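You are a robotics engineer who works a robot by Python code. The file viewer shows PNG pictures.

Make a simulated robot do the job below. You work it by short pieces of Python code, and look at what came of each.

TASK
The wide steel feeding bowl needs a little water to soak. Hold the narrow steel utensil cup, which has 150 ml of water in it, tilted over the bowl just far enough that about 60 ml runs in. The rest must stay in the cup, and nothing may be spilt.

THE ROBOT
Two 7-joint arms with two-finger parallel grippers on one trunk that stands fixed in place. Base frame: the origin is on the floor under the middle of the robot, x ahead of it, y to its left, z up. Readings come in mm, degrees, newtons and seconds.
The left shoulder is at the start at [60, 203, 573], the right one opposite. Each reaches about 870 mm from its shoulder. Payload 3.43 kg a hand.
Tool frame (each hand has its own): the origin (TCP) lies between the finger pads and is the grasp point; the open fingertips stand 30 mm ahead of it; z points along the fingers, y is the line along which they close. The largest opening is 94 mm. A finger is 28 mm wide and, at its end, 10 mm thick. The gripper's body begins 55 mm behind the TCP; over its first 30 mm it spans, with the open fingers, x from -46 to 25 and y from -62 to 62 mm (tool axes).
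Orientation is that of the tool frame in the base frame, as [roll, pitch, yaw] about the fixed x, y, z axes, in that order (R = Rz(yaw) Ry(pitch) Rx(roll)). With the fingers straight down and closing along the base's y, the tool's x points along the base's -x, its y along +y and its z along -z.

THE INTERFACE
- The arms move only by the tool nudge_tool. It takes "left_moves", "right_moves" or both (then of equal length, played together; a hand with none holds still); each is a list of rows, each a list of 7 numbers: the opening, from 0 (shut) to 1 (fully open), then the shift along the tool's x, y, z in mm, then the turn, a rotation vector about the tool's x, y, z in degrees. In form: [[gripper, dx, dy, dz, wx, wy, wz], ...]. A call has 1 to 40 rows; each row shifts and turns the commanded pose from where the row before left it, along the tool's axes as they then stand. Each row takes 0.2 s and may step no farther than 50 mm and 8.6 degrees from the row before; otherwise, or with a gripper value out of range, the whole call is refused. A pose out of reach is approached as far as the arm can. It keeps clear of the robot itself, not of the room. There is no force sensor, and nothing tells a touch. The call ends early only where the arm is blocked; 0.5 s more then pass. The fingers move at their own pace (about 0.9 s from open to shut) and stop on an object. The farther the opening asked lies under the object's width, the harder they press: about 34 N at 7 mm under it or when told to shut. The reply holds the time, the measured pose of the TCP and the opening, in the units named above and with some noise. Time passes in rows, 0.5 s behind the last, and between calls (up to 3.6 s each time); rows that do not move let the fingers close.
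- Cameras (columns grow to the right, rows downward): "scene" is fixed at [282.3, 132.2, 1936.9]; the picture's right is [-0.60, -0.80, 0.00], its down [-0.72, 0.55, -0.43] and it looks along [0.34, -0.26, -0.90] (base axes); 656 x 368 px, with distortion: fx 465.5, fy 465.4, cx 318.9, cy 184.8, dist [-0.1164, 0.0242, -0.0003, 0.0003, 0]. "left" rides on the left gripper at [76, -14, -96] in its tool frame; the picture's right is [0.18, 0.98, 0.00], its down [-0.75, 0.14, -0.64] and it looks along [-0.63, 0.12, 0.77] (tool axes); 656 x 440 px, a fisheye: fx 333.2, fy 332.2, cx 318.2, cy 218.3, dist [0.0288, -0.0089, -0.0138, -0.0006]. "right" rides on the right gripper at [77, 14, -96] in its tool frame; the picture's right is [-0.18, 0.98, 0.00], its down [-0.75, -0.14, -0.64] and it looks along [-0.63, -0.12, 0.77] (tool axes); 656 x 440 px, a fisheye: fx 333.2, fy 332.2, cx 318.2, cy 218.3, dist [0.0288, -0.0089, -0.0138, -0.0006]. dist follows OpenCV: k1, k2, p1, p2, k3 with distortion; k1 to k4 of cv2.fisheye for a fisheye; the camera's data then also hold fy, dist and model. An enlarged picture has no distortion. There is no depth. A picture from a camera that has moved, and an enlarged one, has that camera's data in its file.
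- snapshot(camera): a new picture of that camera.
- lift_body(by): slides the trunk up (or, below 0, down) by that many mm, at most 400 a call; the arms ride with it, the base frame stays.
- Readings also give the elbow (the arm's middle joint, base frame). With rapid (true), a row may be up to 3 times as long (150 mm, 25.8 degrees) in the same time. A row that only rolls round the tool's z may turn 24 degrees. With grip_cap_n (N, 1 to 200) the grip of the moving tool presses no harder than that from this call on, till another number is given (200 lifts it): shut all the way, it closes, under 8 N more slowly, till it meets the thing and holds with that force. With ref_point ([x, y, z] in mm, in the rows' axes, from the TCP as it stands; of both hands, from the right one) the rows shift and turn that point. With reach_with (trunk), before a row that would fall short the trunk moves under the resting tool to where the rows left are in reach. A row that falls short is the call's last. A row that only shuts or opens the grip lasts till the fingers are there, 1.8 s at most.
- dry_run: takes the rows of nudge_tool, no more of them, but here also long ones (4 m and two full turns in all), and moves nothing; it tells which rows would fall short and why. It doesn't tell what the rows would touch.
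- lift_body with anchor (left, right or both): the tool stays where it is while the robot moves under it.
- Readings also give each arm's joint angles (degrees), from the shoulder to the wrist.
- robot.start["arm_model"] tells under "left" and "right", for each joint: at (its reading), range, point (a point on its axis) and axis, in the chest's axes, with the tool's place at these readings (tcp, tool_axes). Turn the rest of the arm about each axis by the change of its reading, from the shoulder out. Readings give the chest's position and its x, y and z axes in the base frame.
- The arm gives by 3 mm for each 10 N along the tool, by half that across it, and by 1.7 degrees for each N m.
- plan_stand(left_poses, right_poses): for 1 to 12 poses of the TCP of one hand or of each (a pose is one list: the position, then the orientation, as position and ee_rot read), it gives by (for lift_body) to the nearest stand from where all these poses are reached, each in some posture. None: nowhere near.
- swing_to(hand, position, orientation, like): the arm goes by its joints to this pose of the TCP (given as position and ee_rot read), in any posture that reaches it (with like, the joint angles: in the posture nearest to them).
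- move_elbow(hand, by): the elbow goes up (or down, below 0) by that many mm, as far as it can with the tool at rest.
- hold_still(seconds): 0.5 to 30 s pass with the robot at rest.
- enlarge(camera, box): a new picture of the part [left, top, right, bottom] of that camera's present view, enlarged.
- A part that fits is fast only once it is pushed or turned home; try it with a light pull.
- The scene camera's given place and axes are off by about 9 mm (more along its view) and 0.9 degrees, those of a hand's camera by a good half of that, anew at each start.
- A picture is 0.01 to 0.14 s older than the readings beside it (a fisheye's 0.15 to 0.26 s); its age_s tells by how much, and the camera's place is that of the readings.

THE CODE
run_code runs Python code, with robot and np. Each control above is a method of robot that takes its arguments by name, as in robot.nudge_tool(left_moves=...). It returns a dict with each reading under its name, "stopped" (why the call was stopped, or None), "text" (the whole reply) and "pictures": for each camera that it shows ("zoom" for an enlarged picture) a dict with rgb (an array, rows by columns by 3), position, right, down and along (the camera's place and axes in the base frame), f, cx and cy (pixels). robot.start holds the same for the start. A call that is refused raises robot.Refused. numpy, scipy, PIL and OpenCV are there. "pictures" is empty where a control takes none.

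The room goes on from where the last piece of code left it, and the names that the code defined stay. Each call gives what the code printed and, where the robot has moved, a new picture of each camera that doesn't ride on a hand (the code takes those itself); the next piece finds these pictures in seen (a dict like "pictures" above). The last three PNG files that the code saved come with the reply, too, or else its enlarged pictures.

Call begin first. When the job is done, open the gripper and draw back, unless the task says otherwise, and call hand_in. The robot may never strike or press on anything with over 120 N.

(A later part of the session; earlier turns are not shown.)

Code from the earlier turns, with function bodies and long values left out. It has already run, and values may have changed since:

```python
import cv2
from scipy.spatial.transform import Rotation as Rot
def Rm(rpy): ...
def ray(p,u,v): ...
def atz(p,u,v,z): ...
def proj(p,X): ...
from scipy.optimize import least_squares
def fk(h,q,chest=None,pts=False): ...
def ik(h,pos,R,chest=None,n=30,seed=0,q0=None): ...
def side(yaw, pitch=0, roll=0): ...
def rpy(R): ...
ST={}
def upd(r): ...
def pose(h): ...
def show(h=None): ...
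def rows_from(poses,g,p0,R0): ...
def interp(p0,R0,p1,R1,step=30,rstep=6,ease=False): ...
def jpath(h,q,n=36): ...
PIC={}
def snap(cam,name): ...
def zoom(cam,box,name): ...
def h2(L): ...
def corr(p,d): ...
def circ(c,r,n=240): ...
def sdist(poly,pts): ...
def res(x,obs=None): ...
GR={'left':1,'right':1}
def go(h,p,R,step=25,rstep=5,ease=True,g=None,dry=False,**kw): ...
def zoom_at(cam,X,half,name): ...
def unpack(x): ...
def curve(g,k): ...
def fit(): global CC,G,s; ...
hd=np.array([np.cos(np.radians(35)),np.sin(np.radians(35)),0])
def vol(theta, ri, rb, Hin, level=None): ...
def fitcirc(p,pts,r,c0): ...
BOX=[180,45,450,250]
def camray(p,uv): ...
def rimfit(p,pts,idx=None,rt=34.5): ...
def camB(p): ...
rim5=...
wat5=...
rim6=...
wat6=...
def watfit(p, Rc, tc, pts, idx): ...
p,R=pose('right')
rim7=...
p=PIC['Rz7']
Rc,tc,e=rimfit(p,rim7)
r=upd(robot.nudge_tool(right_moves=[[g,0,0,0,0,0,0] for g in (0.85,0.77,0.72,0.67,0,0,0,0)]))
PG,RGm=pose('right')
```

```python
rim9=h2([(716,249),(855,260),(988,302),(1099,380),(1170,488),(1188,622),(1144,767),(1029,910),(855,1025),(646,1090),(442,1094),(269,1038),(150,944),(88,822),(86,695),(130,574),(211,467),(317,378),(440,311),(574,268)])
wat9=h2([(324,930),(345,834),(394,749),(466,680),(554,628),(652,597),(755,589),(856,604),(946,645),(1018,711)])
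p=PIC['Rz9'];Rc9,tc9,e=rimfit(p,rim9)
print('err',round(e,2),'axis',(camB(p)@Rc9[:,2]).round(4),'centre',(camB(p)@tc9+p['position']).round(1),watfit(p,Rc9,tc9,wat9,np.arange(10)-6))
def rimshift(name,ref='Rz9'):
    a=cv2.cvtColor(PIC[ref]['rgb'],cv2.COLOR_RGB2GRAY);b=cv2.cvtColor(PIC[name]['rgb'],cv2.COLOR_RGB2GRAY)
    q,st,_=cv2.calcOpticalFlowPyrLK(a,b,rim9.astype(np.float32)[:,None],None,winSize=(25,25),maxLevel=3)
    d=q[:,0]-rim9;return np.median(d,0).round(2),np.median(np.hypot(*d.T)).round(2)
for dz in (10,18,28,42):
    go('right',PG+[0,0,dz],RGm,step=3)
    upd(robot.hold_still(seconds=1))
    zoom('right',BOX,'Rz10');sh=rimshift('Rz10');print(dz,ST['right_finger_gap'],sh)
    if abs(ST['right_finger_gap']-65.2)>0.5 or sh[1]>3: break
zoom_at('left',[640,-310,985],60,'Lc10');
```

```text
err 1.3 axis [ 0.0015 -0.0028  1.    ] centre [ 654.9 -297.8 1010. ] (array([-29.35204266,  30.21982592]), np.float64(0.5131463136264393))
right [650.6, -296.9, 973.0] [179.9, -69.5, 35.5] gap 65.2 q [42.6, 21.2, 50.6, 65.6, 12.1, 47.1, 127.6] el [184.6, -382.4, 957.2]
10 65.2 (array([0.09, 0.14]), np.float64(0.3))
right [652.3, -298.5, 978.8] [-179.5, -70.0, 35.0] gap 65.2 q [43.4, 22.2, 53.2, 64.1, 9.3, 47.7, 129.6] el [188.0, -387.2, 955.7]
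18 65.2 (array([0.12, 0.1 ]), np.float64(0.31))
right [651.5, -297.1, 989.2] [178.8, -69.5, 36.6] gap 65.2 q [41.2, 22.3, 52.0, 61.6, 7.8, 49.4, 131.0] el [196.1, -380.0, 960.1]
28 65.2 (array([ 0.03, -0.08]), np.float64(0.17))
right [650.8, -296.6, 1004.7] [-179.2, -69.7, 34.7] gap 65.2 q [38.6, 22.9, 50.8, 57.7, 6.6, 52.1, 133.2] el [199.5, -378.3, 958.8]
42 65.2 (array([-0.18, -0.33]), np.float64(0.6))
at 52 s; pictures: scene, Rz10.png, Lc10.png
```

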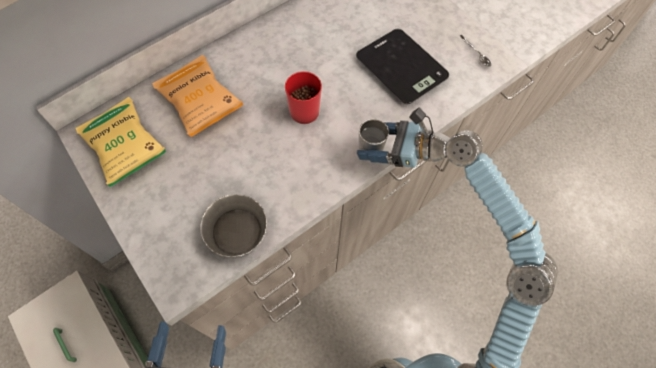

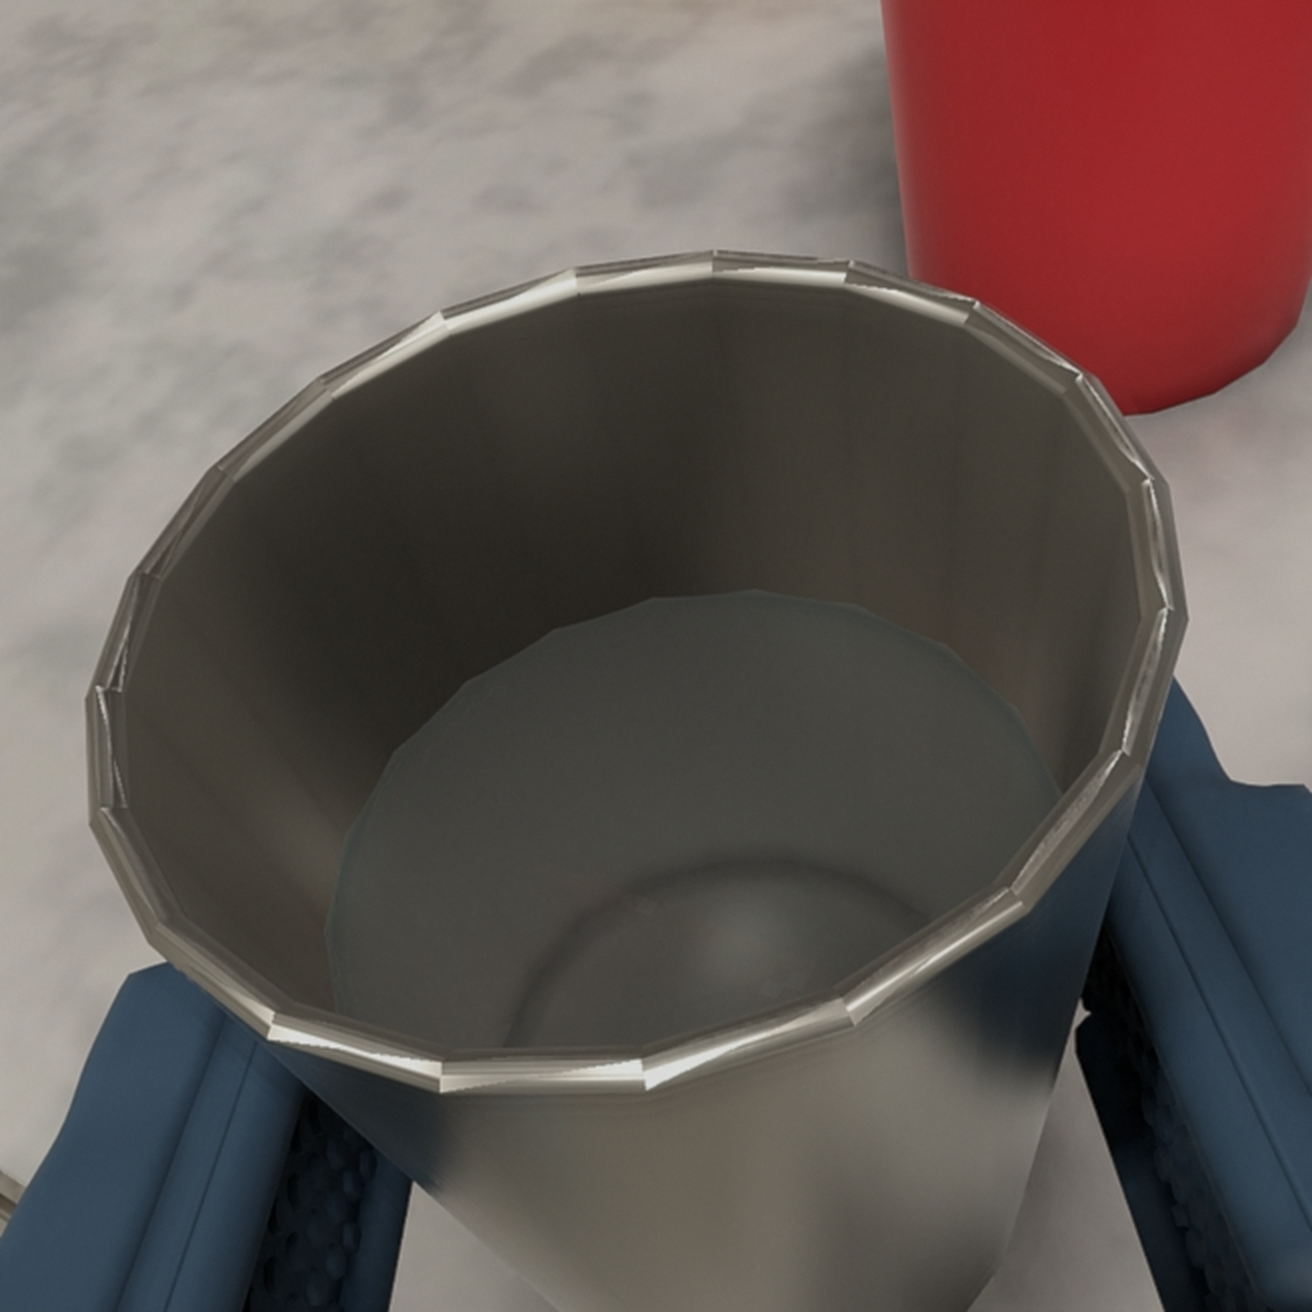

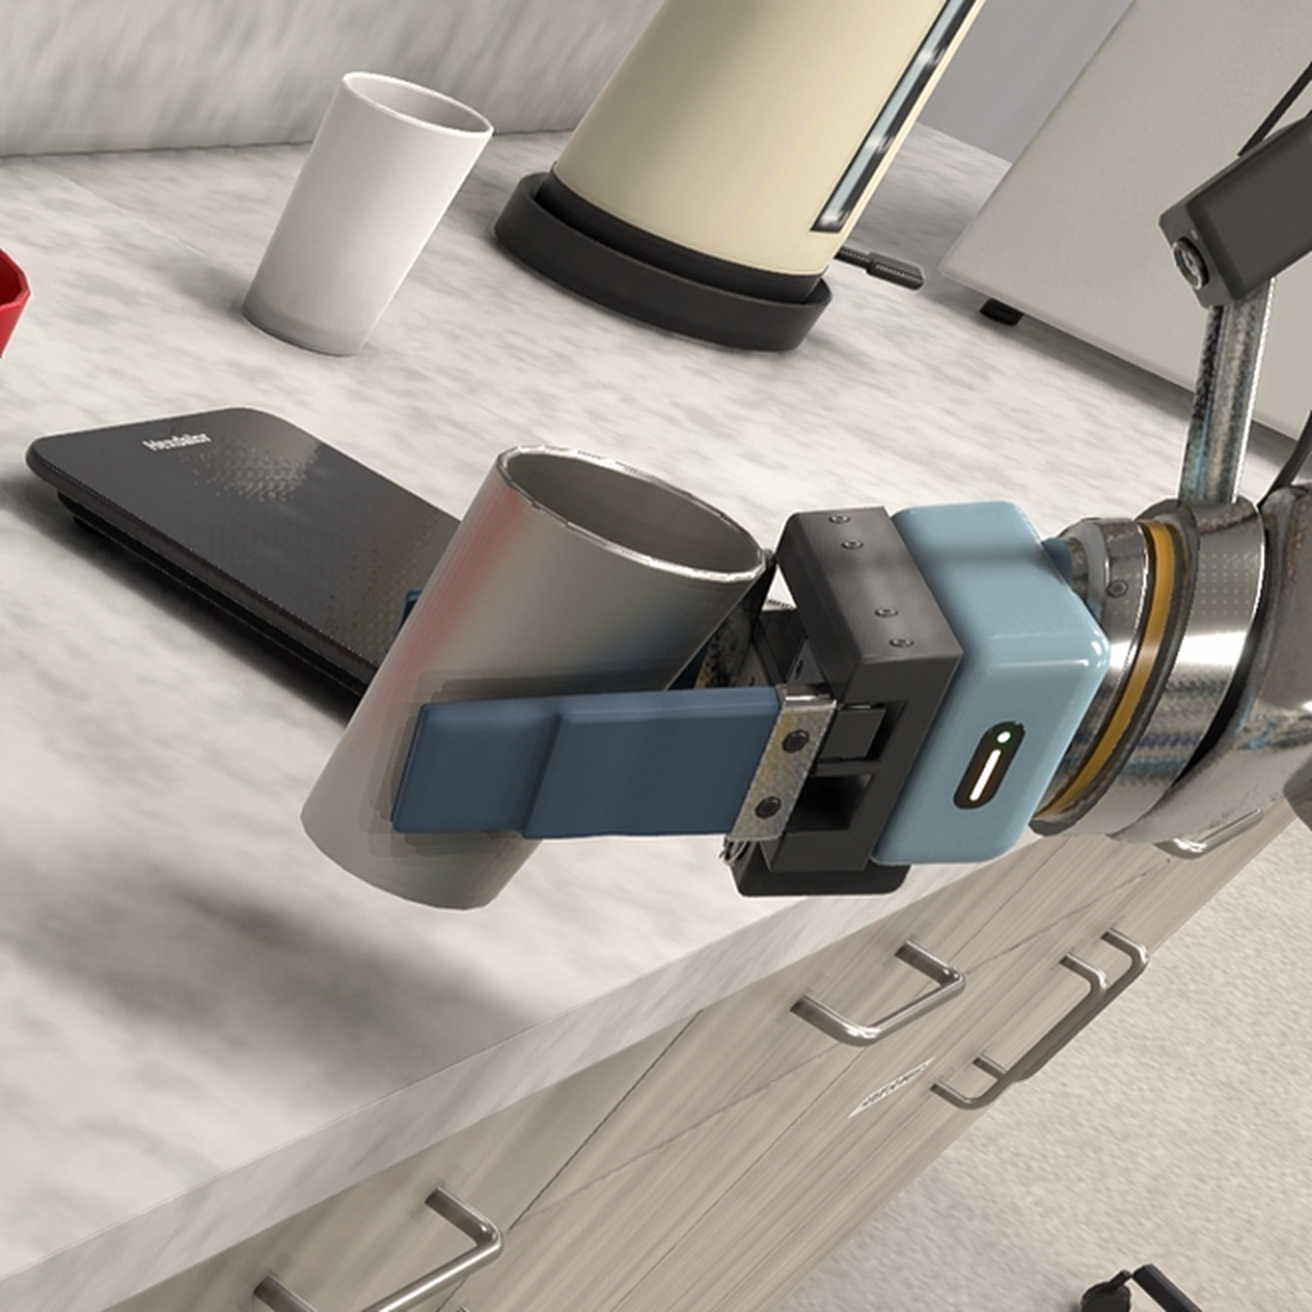

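```python
lat=np.array([-hd[1],hd[0],0]);B=np.array([688,67.5,920.5]);ZR=B[2]+48.3
def Rt(th): return Rot.from_rotvec(-hd*np.radians(th)).as_matrix()@RGm
LIP=RGm.T@(lat*34.5+np.array([0,0,45]))
AX=RGm.T@np.array([0,0,1.])
def boxpts(x,y,z,st=6):
    g=np.meshgrid(*[np.linspace(a,b,max(2,int((b-a)/st)+1)) for a,b in (x,y,z)]);return np.stack([k.ravel() for k in g],1)
cupP=np.concatenate([circ((0,0,-41+h),29.2+5.3*h/86,40) for h in np.linspace(0,86,18)]+[circ((0,0,-41),r,30) for r in (8,16,23)])@RGm
hand=np.concatenate([boxpts((-46,25),(-62,62),(-85,-55)),boxpts((-40,40),(-60,60),(-120,-85)),boxpts((-45,45),(-45,45),(-240,-120),10),boxpts((-14,14),(-50,-33),(-55,30),4),boxpts((-14,14),(33,50),(-55,30),4)])
bowlP=np.concatenate([circ(B+[0,0,h],57+18*h/48.3,120) for h in np.linspace(0,48.3,10)])
from scipy.spatial import cKDTree
BT=cKDTree(bowlP)
def clear(p,R):
    return [round(float(min(BT.query(P@R.T+p)[0].min(),(P@R.T+p)[:,2].min()-B[2])),1) for P in (cupP,hand)]
for off,f in ((-15,0),(-25,-5),(-30,-10)):
    out=[]
    for th in (0,10,20,30,36,40,45,50,55,58):
        for h in range(120,10,-2):
            L=B+lat*off+hd*f;L[2]=ZR+h;p=L-Rt(th)@LIP
            if min(clear(p,Rt(th)))<9: break
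        out.append((th,h+2))
    print(off,f,out)
```

```text
-15 0 [(0, 96), (10, 88), (20, 82), (30, 82), (36, 82), (40, 80), (45, 76), (50, 70), (55, 64), (58, 62)]
-25 -5 [(0, 96), (10, 90), (20, 86), (30, 82), (36, 74), (40, 70), (45, 66), (50, 64), (55, 62), (58, 60)]
-30 -10 [(0, 96), (10, 90), (20, 88), (30, 82), (36, 68), (40, 66), (45, 66), (50, 66), (55, 62), (58, 58)]
at 52 s; pictures: none, as the robot has not moved
```

```python
for off,f in ((-25,-15),(-25,-22),(-30,-20),(-20,-22),(-35,-15)):
    out=[]
    for th in (0,10,20,30,36,40,45,50,55,58):
        for h in range(120,10,-2):
            L=B+lat*off+hd*f;L[2]=ZR+h;p=L-Rt(th)@LIP
            if min(clear(p,Rt(th)))<9: break
        out.append((th,h+2))
    print(off,f,out)
go('left',[600,235,1040],side(-62,8),dry=True)
```

```text
-25 -15 [(0, 96), (10, 90), (20, 86), (30, 82), (36, 74), (40, 66), (45, 62), (50, 62), (55, 62), (58, 60)]
-25 -22 [(0, 96), (10, 92), (20, 88), (30, 82), (36, 72), (40, 64), (45, 60), (50, 62), (55, 62), (58, 60)]
-30 -20 [(0, 96), (10, 92), (20, 88), (30, 80), (36, 66), (40, 64), (45, 66), (50, 66), (55, 62), (58, 58)]
-20 -22 [(0, 96), (10, 90), (20, 86), (30, 82), (36, 76), (40, 70), (45, 58), (50, 56), (55, 58), (58, 58)]
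-35 -15 [(0, 96), (10, 92), (20, 88), (30, 76), (36, 68), (40, 68), (45, 70), (50, 66), (55, 58), (58, 54)]
every row is in reach
at 52 s; pictures: scene
```

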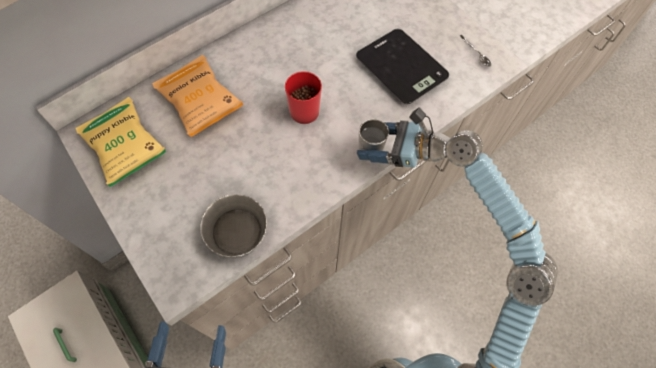

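```python
OFF,FW=-22,-12
def pourpose(th):
    h=np.interp(th,[0,20,30,36,40,45,50,60],[102,90,83,76,69,63,61,60])
    L=B+lat*OFF+hd*FW;L[2]=ZR+h;R=Rt(th);return L-R@LIP,R
print([(t,clear(*pourpose(t))) for t in (0,15,25,33,38,42,47,52,57)])
go('left',[590,245,1050],side(-60,2))
p0,R0=pose('right');p1,R1=pourpose(0)
mid=p1-lat*110;mid[2]=p1[2]
path=interp(p0,R0,mid,R1,30,5)+interp(mid,R1,p1,R1,30,5)+[pourpose(t) for t in range(4,61,4)]
print(p1,mid,len(path),robot.dry_run(right_moves=rows_from(path,0,p0,R0))['text'])
go('right',mid,R1,step=14)
upd(robot.hold_still(seconds=1))
zoom('right',BOX,'Rz11');print(rimshift('Rz11'),ST['right_finger_gap'])
snap('right','R11');snap('left','L11');
```

```text
[(0, [16.0, 33.4]), (15, [15.1, 20.3]), (25, [13.0, 15.7]), (33, [10.4, 14.9]), (38, [9.5, 13.8]), (42, [11.1, 12.2]), (47, [14.9, 11.8]), (52, [20.7, 9.9]), (57, [26.9, 10.4])]
left [588.4, 244.3, 1050.5] [174.9, -87.8, -54.6] gap 94.1 q [-14.5, 18.2, -37.5, 62.4, 79.5, 82.2, 96.0] el [195.0, 298.4, 993.8]
[ 710.57724412   14.33499226 1025.8       ] [ 773.67065212  -75.77173261 1025.8       ] 28 right hand would fall short: row 8, 9 (row 8: the arm is stretched; short by 27.0 mm and 0.0 degrees; another posture of the arm reaches the last pose; with reach_with the robot looks for a place from which the rows are in reach)
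time: 58.9
left_position: [588.7, 245.8, 1050.8]
left_ee_rot: [174.5, -88.0, -54.2]
left_finger_gap: 94.1
left_joint angles: [-14.6, 18.1, -37.5, 62.4, 79.4, 82.1, 96.1]
left_elbow: [196.6, 299.7, 994.3]
right_position: [747.7, -120.3, 1018.0]
right_ee_rot: [179.5, -69.5, 35.5]
right_finger_gap: 65.2
right_joint angles: [-8.2, 49.4, 31.3, 11.7, -16.0, 62.0, 149.4]
right_elbow: [337.0, -215.6, 898.4]
right hand out of reach, approached as far as the arm can: row 21 (row 21: the arm is stretched; short by 9.0 mm and 0.0 degrees)
right joints allow a turn about the tool's z of: [20.0, -320.0]
trunk travel left (down, up): [-248.0, 2.0]
chest position: [1.5, 0.1, 689.8]
chest axes: [[1.0, 0.0, -0.0032], [0.0, 1.0, -0.0004], [0.0032, 0.0004, 1.0]]
right [747.7, -120.3, 1018.0] [179.5, -69.5, 35.5] gap 65.2 q [-8.2, 49.4, 31.3, 11.7, -16.0, 62.0, 149.4] el [337.0, -215.6, 898.4]
(array([-0.38, -0.55]), np.float64(0.85)) 65.2
at 60 s; pictures: scene, Rz11.png, R11.png, L11.png
```

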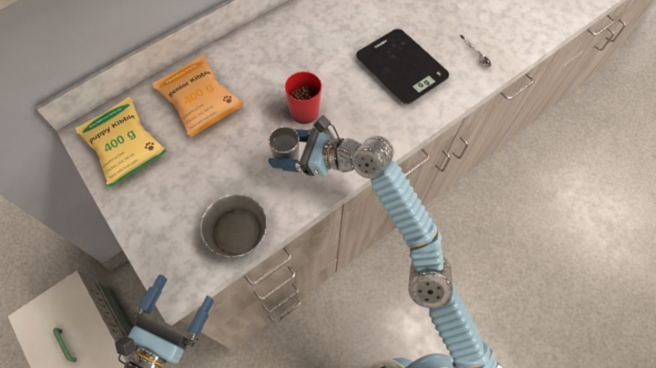

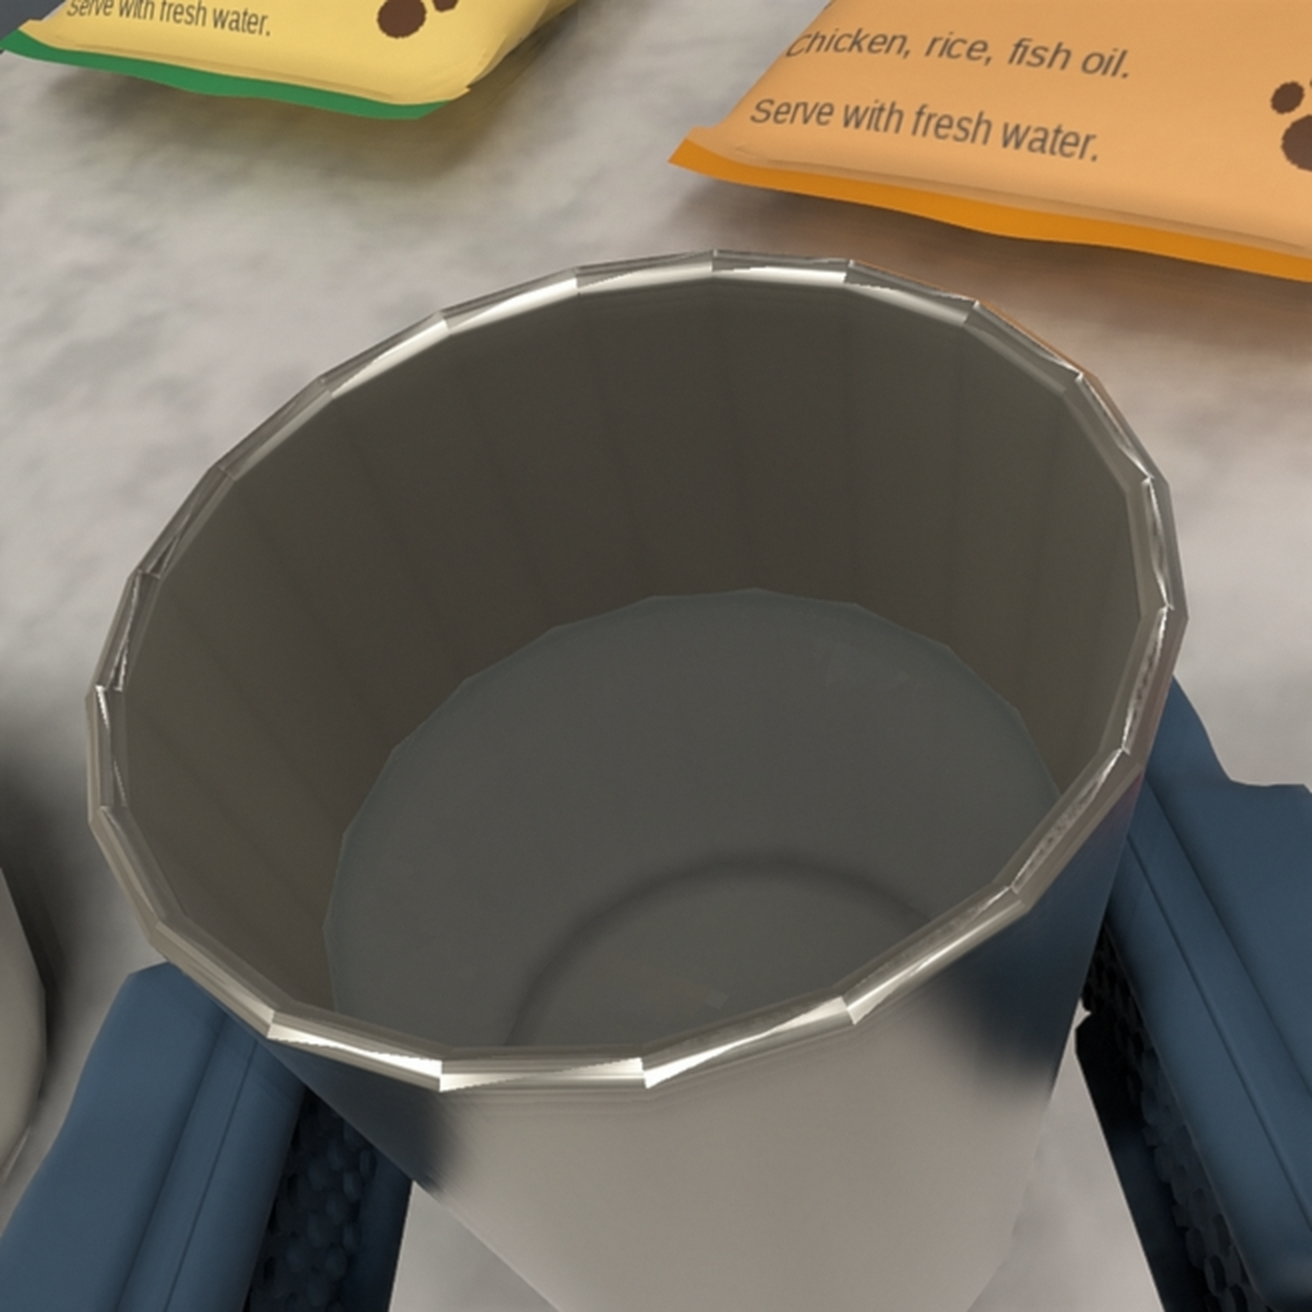

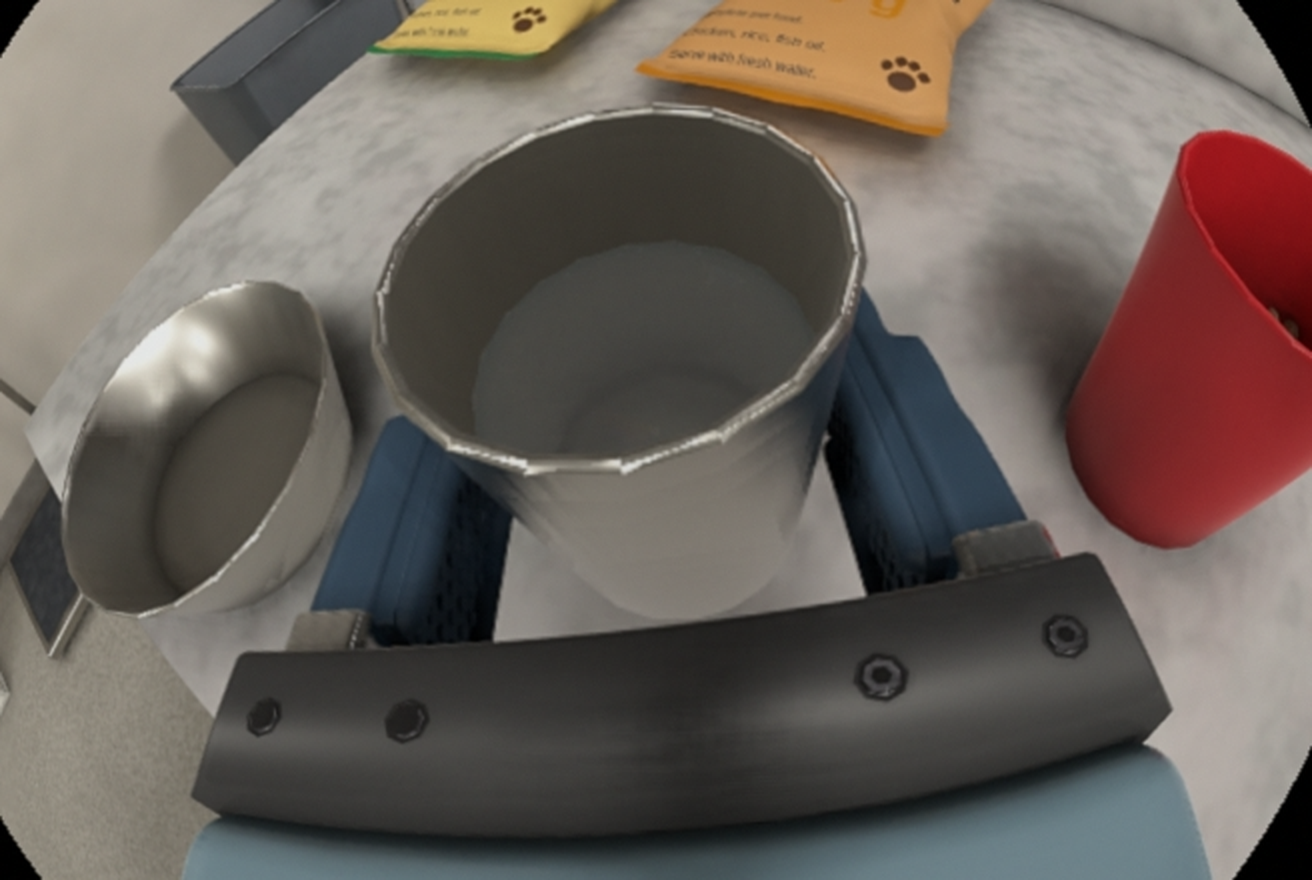

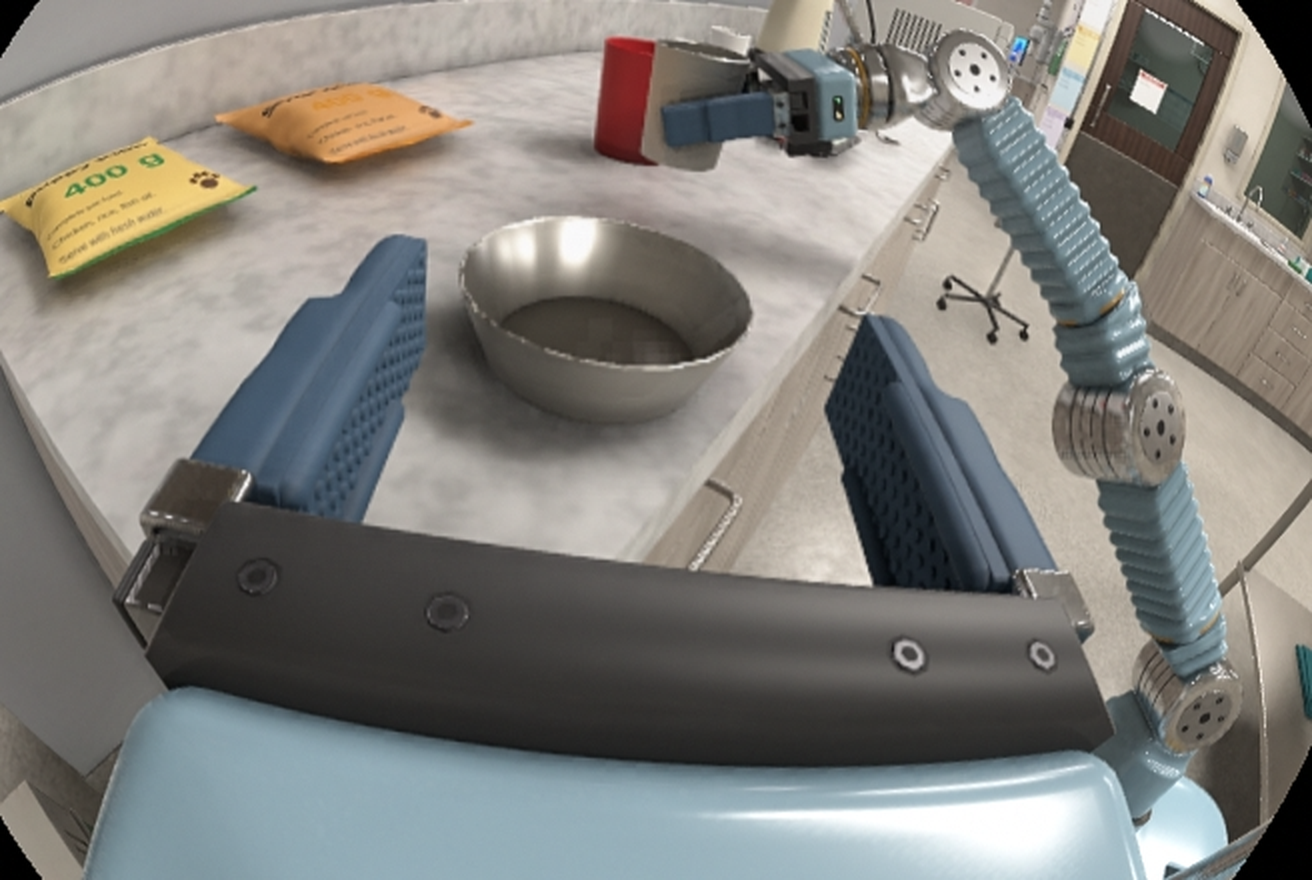

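```python
p0,R0=pose('right');p1,R1=pourpose(0)
mid=np.array([705,-90,1028.])
path=interp(p0,R0,mid,R1,20,5)+interp(mid,R1,p1,R1,20,5)+[pourpose(t) for t in range(4,61,4)]
t=robot.dry_run(right_moves=rows_from(path,0,p0,R0))['text'];print(t)
if t.startswith('every row'):
    go('right',mid,R1,step=6)
    upd(robot.hold_still(seconds=0.5))
    go('right',p1,R1,step=10)
    upd(robot.hold_still(seconds=1));show('right')
    zoom('right',BOX,'Rz12');print(rimshift('Rz12'),ST['right_finger_gap'])
    snap('right','R12');snap('left','L12');zoom('left',[215,10,415,215],'Lz12')
```

```text
every row is in reach
right [706.7, -91.8, 1029.0] [179.4, -69.5, 36.1] gap 65.2 q [-1.9, 32.8, 31.4, 45.7, -14.0, 45.8, 157.3] el [272.4, -271.4, 956.2]
right [708.1, 12.0, 1025.1] [179.4, -69.5, 36.1] gap 65.2 q [-17.0, 39.4, 23.2, 39.9, -20.7, 43.8, 167.5] el [288.2, -206.5, 950.4]
right [708.1, 12.1, 1024.9] [179.4, -69.5, 36.1] gap 65.2 q [-17.0, 39.4, 23.2, 39.9, -20.7, 43.8, 167.5] el [288.2, -206.5, 950.4]
(array([-0.19, -1.01]), np.float64(1.08)) 65.2
at 69 s; pictures: scene, R12.png, L12.png, Lz12.png
```

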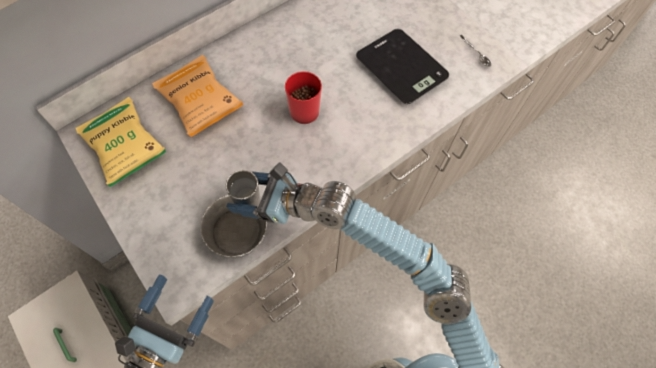

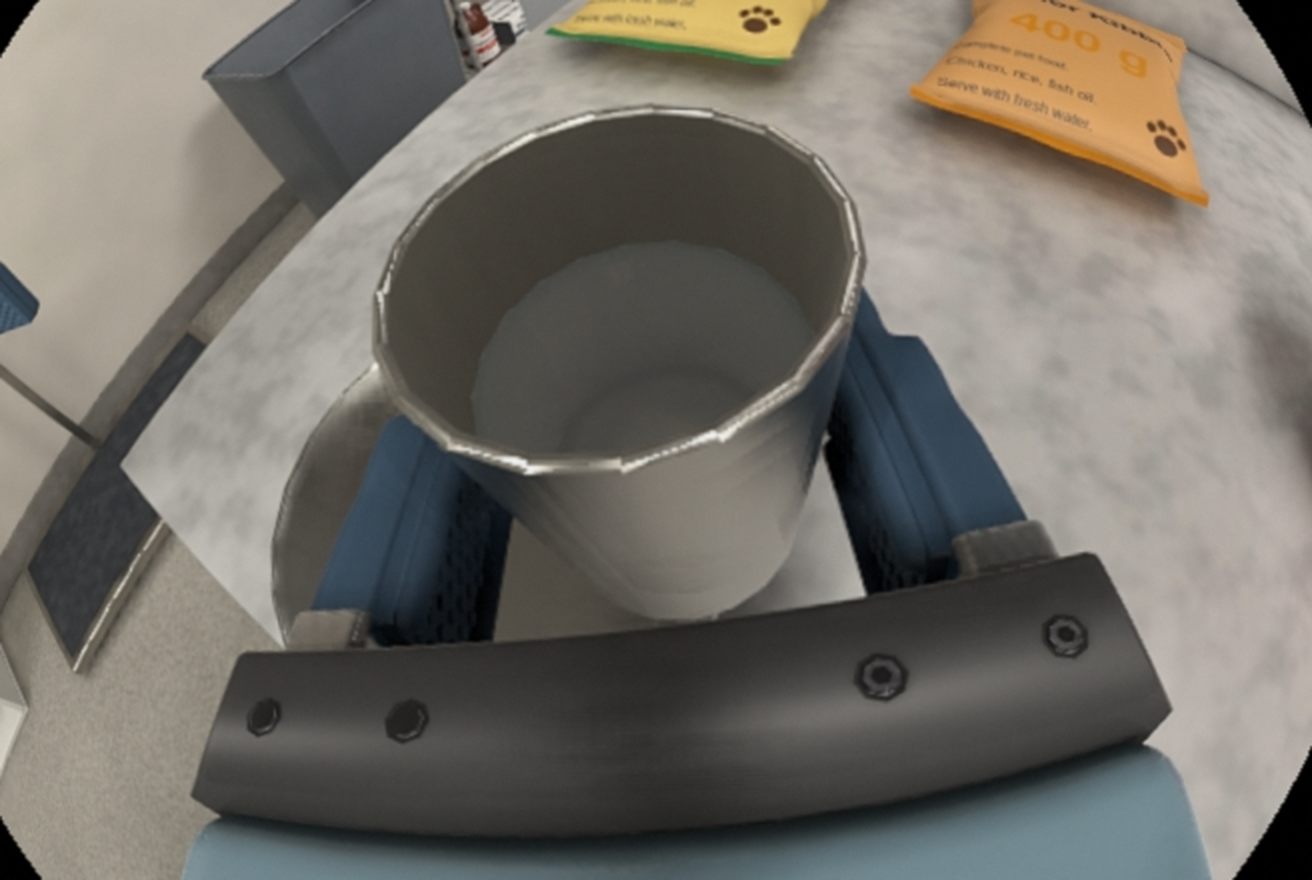

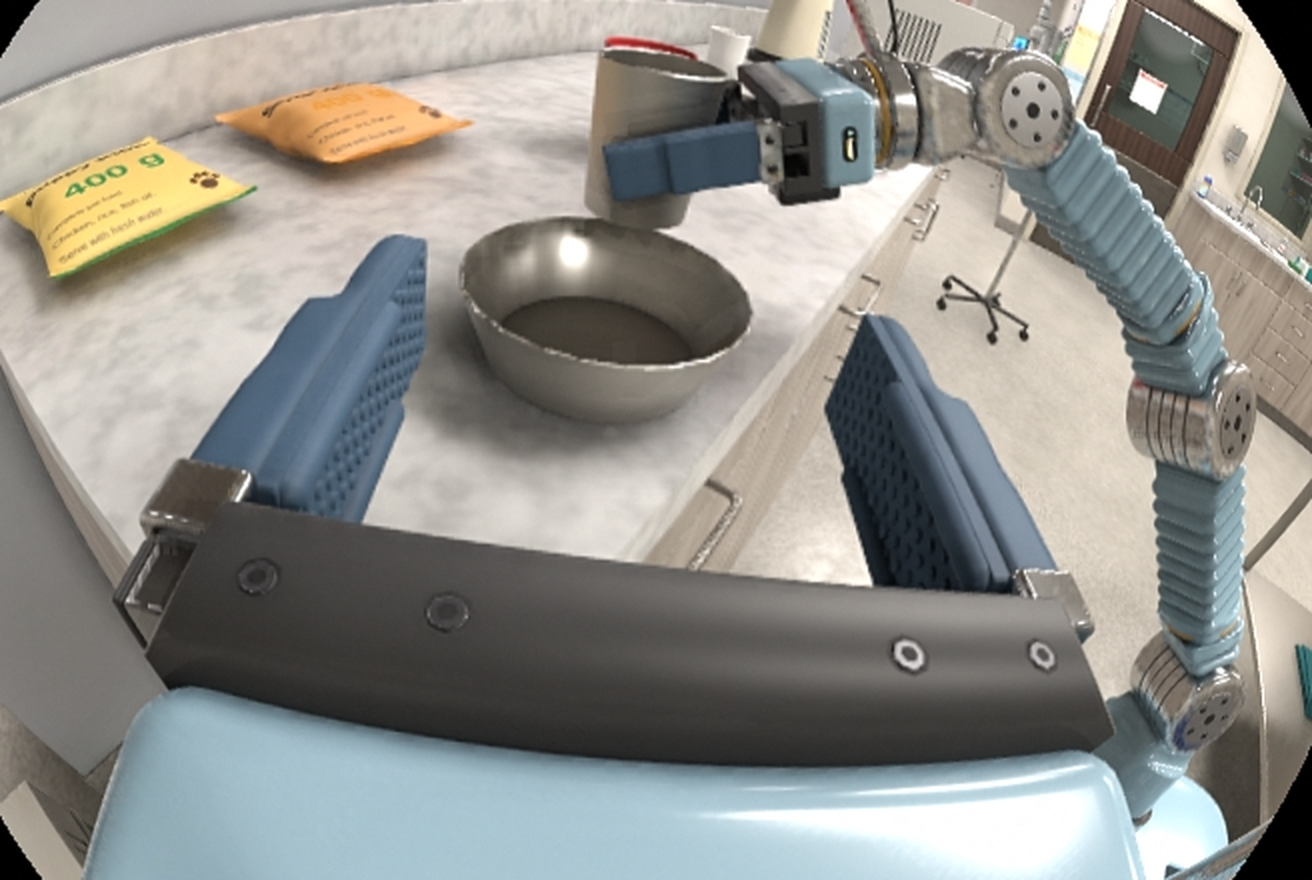

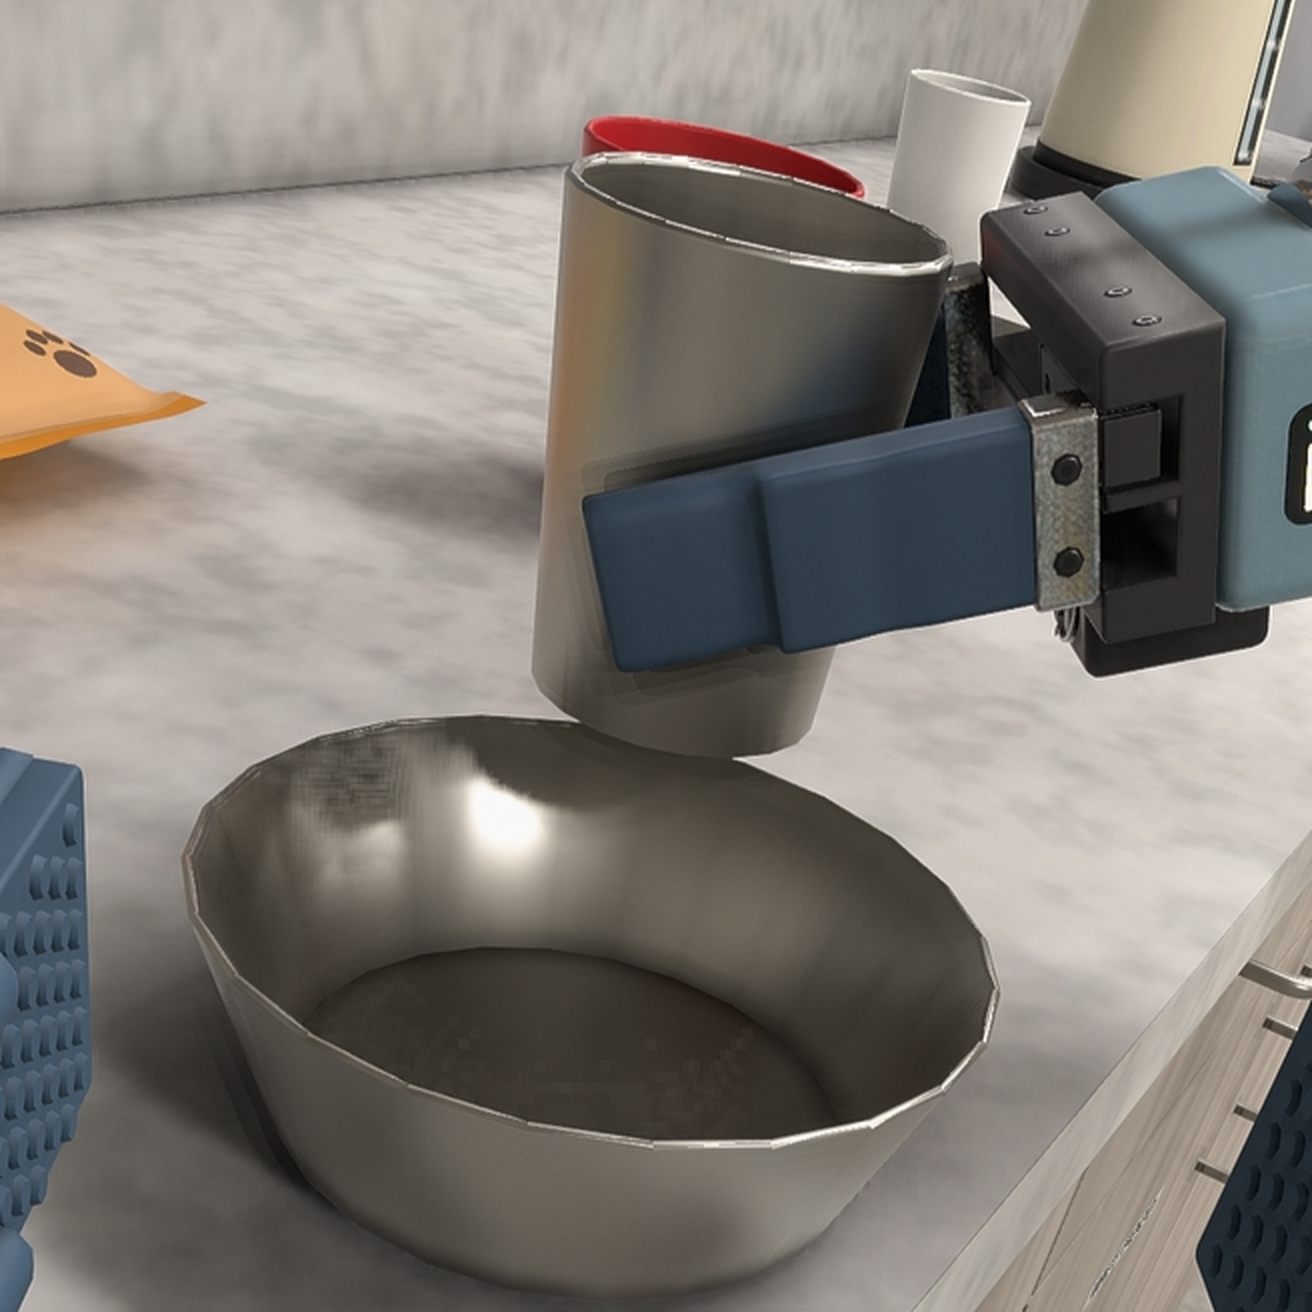

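```python
p=PIC['Lz12']
b,e=fitcirc(p,h2([(182,858),(204,804),(250,766),(318,738),(397,720),(480,715),(568,720),(740,757),(815,792),(890,838),(950,890),(986,938),(1000,990),(989,1045),(946,1092),(874,1128),(773,1148),(655,1149),(528,1126),(408,1087),(306,1037),(234,978),(192,916)]),74.7,[688,67,969]);print('bowl',b.round(1),e)
c,e=fitcirc(p,h2([(566,172),(580,158),(610,152),(655,153),(710,161),(765,172),(825,188),(885,210),(930,232),(952,255),(938,272),(888,277),(815,268),(725,246),(645,220),(590,194)]),34.5,[708,12,1070]);print('cup',c.round(1),e,'lat',(c-b)@lat,'fwd',(c-b)@hd,'dz',c[2]-b[2])
def tilt_now():
    p,R=pose('right');a=R@AX;L=p+R@LIP
    return dict(t=ST['time'],tilt=round(float(np.degrees(np.arccos(a[2]))),2),fwd=round(float(np.degrees(np.arcsin(a@hd))),2),lip=[round(float(v),1) for v in ((L-B)@lat,(L-B)@hd,L[2]-ZR)],gap=ST['right_finger_gap'],clear=clear(p,R))
CUR=0
def tilt(ths,fix=True):
    global CUR
    if fix: p0,R0=pose('right')
    else: p0,R0=pourpose(CUR)
    rows=rows_from([pourpose(t) for t in ths],0,p0,R0)
    t=robot.dry_run(right_moves=rows)['text']
    if not t.startswith('every row'): print(t);return False
    r=upd(robot.nudge_tool(right_moves=rows));CUR=ths[-1]
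    if 'out of reach' in r['text']: print(r['text'])
    print(tilt_now());return True
print(tilt_now())
s_=(1-np.cos(np.linspace(0,np.pi,25)[1:]))/2
tilt(list(34*s_));upd(robot.hold_still(seconds=1));print(tilt_now());show('right')
zoom('right',BOX,'Rz13');print(rimshift('Rz13'));zoom('left',[215,10,415,215],'Lz13');zoom('scene',[185,150,315,265],'Sz13');
```

```text
bowl [689.9  69.6 970.3] 0.5411703448266112
cup [ 708.7   22.  1073.5] 1.1294881701269535 lat -49.82828053440393 fwd -11.903426478091621 dz 103.11075905544192
{'t': 68.8, 'tilt': 0.17, 'fwd': 0.1, 'lip': [-22.3, -15.3, 101.0], 'gap': 65.2, 'clear': [15.1, 33.2]}
{'t': 74.0, 'tilt': 33.97, 'fwd': -0.47, 'lip': [-22.4, -12.2, 78.8], 'gap': 65.2, 'clear': [10.6, 15.2]}
{'t': 75.0, 'tilt': 34.0, 'fwd': -0.41, 'lip': [-22.2, -11.9, 78.6], 'gap': 65.2, 'clear': [10.4, 14.6]}
right [722.1, -1.4, 1029.4] [117.1, -51.0, 92.1] gap 65.2 q [-19.3, 37.0, 19.0, 46.5, -37.8, 35.2, 152.9] el [277.2, -206.2, 961.6]
(array([-1.09, -0.87]), np.float64(18.38))
at 75 s; pictures: scene, Rz13.png, Lz13.png, Sz13.png
```

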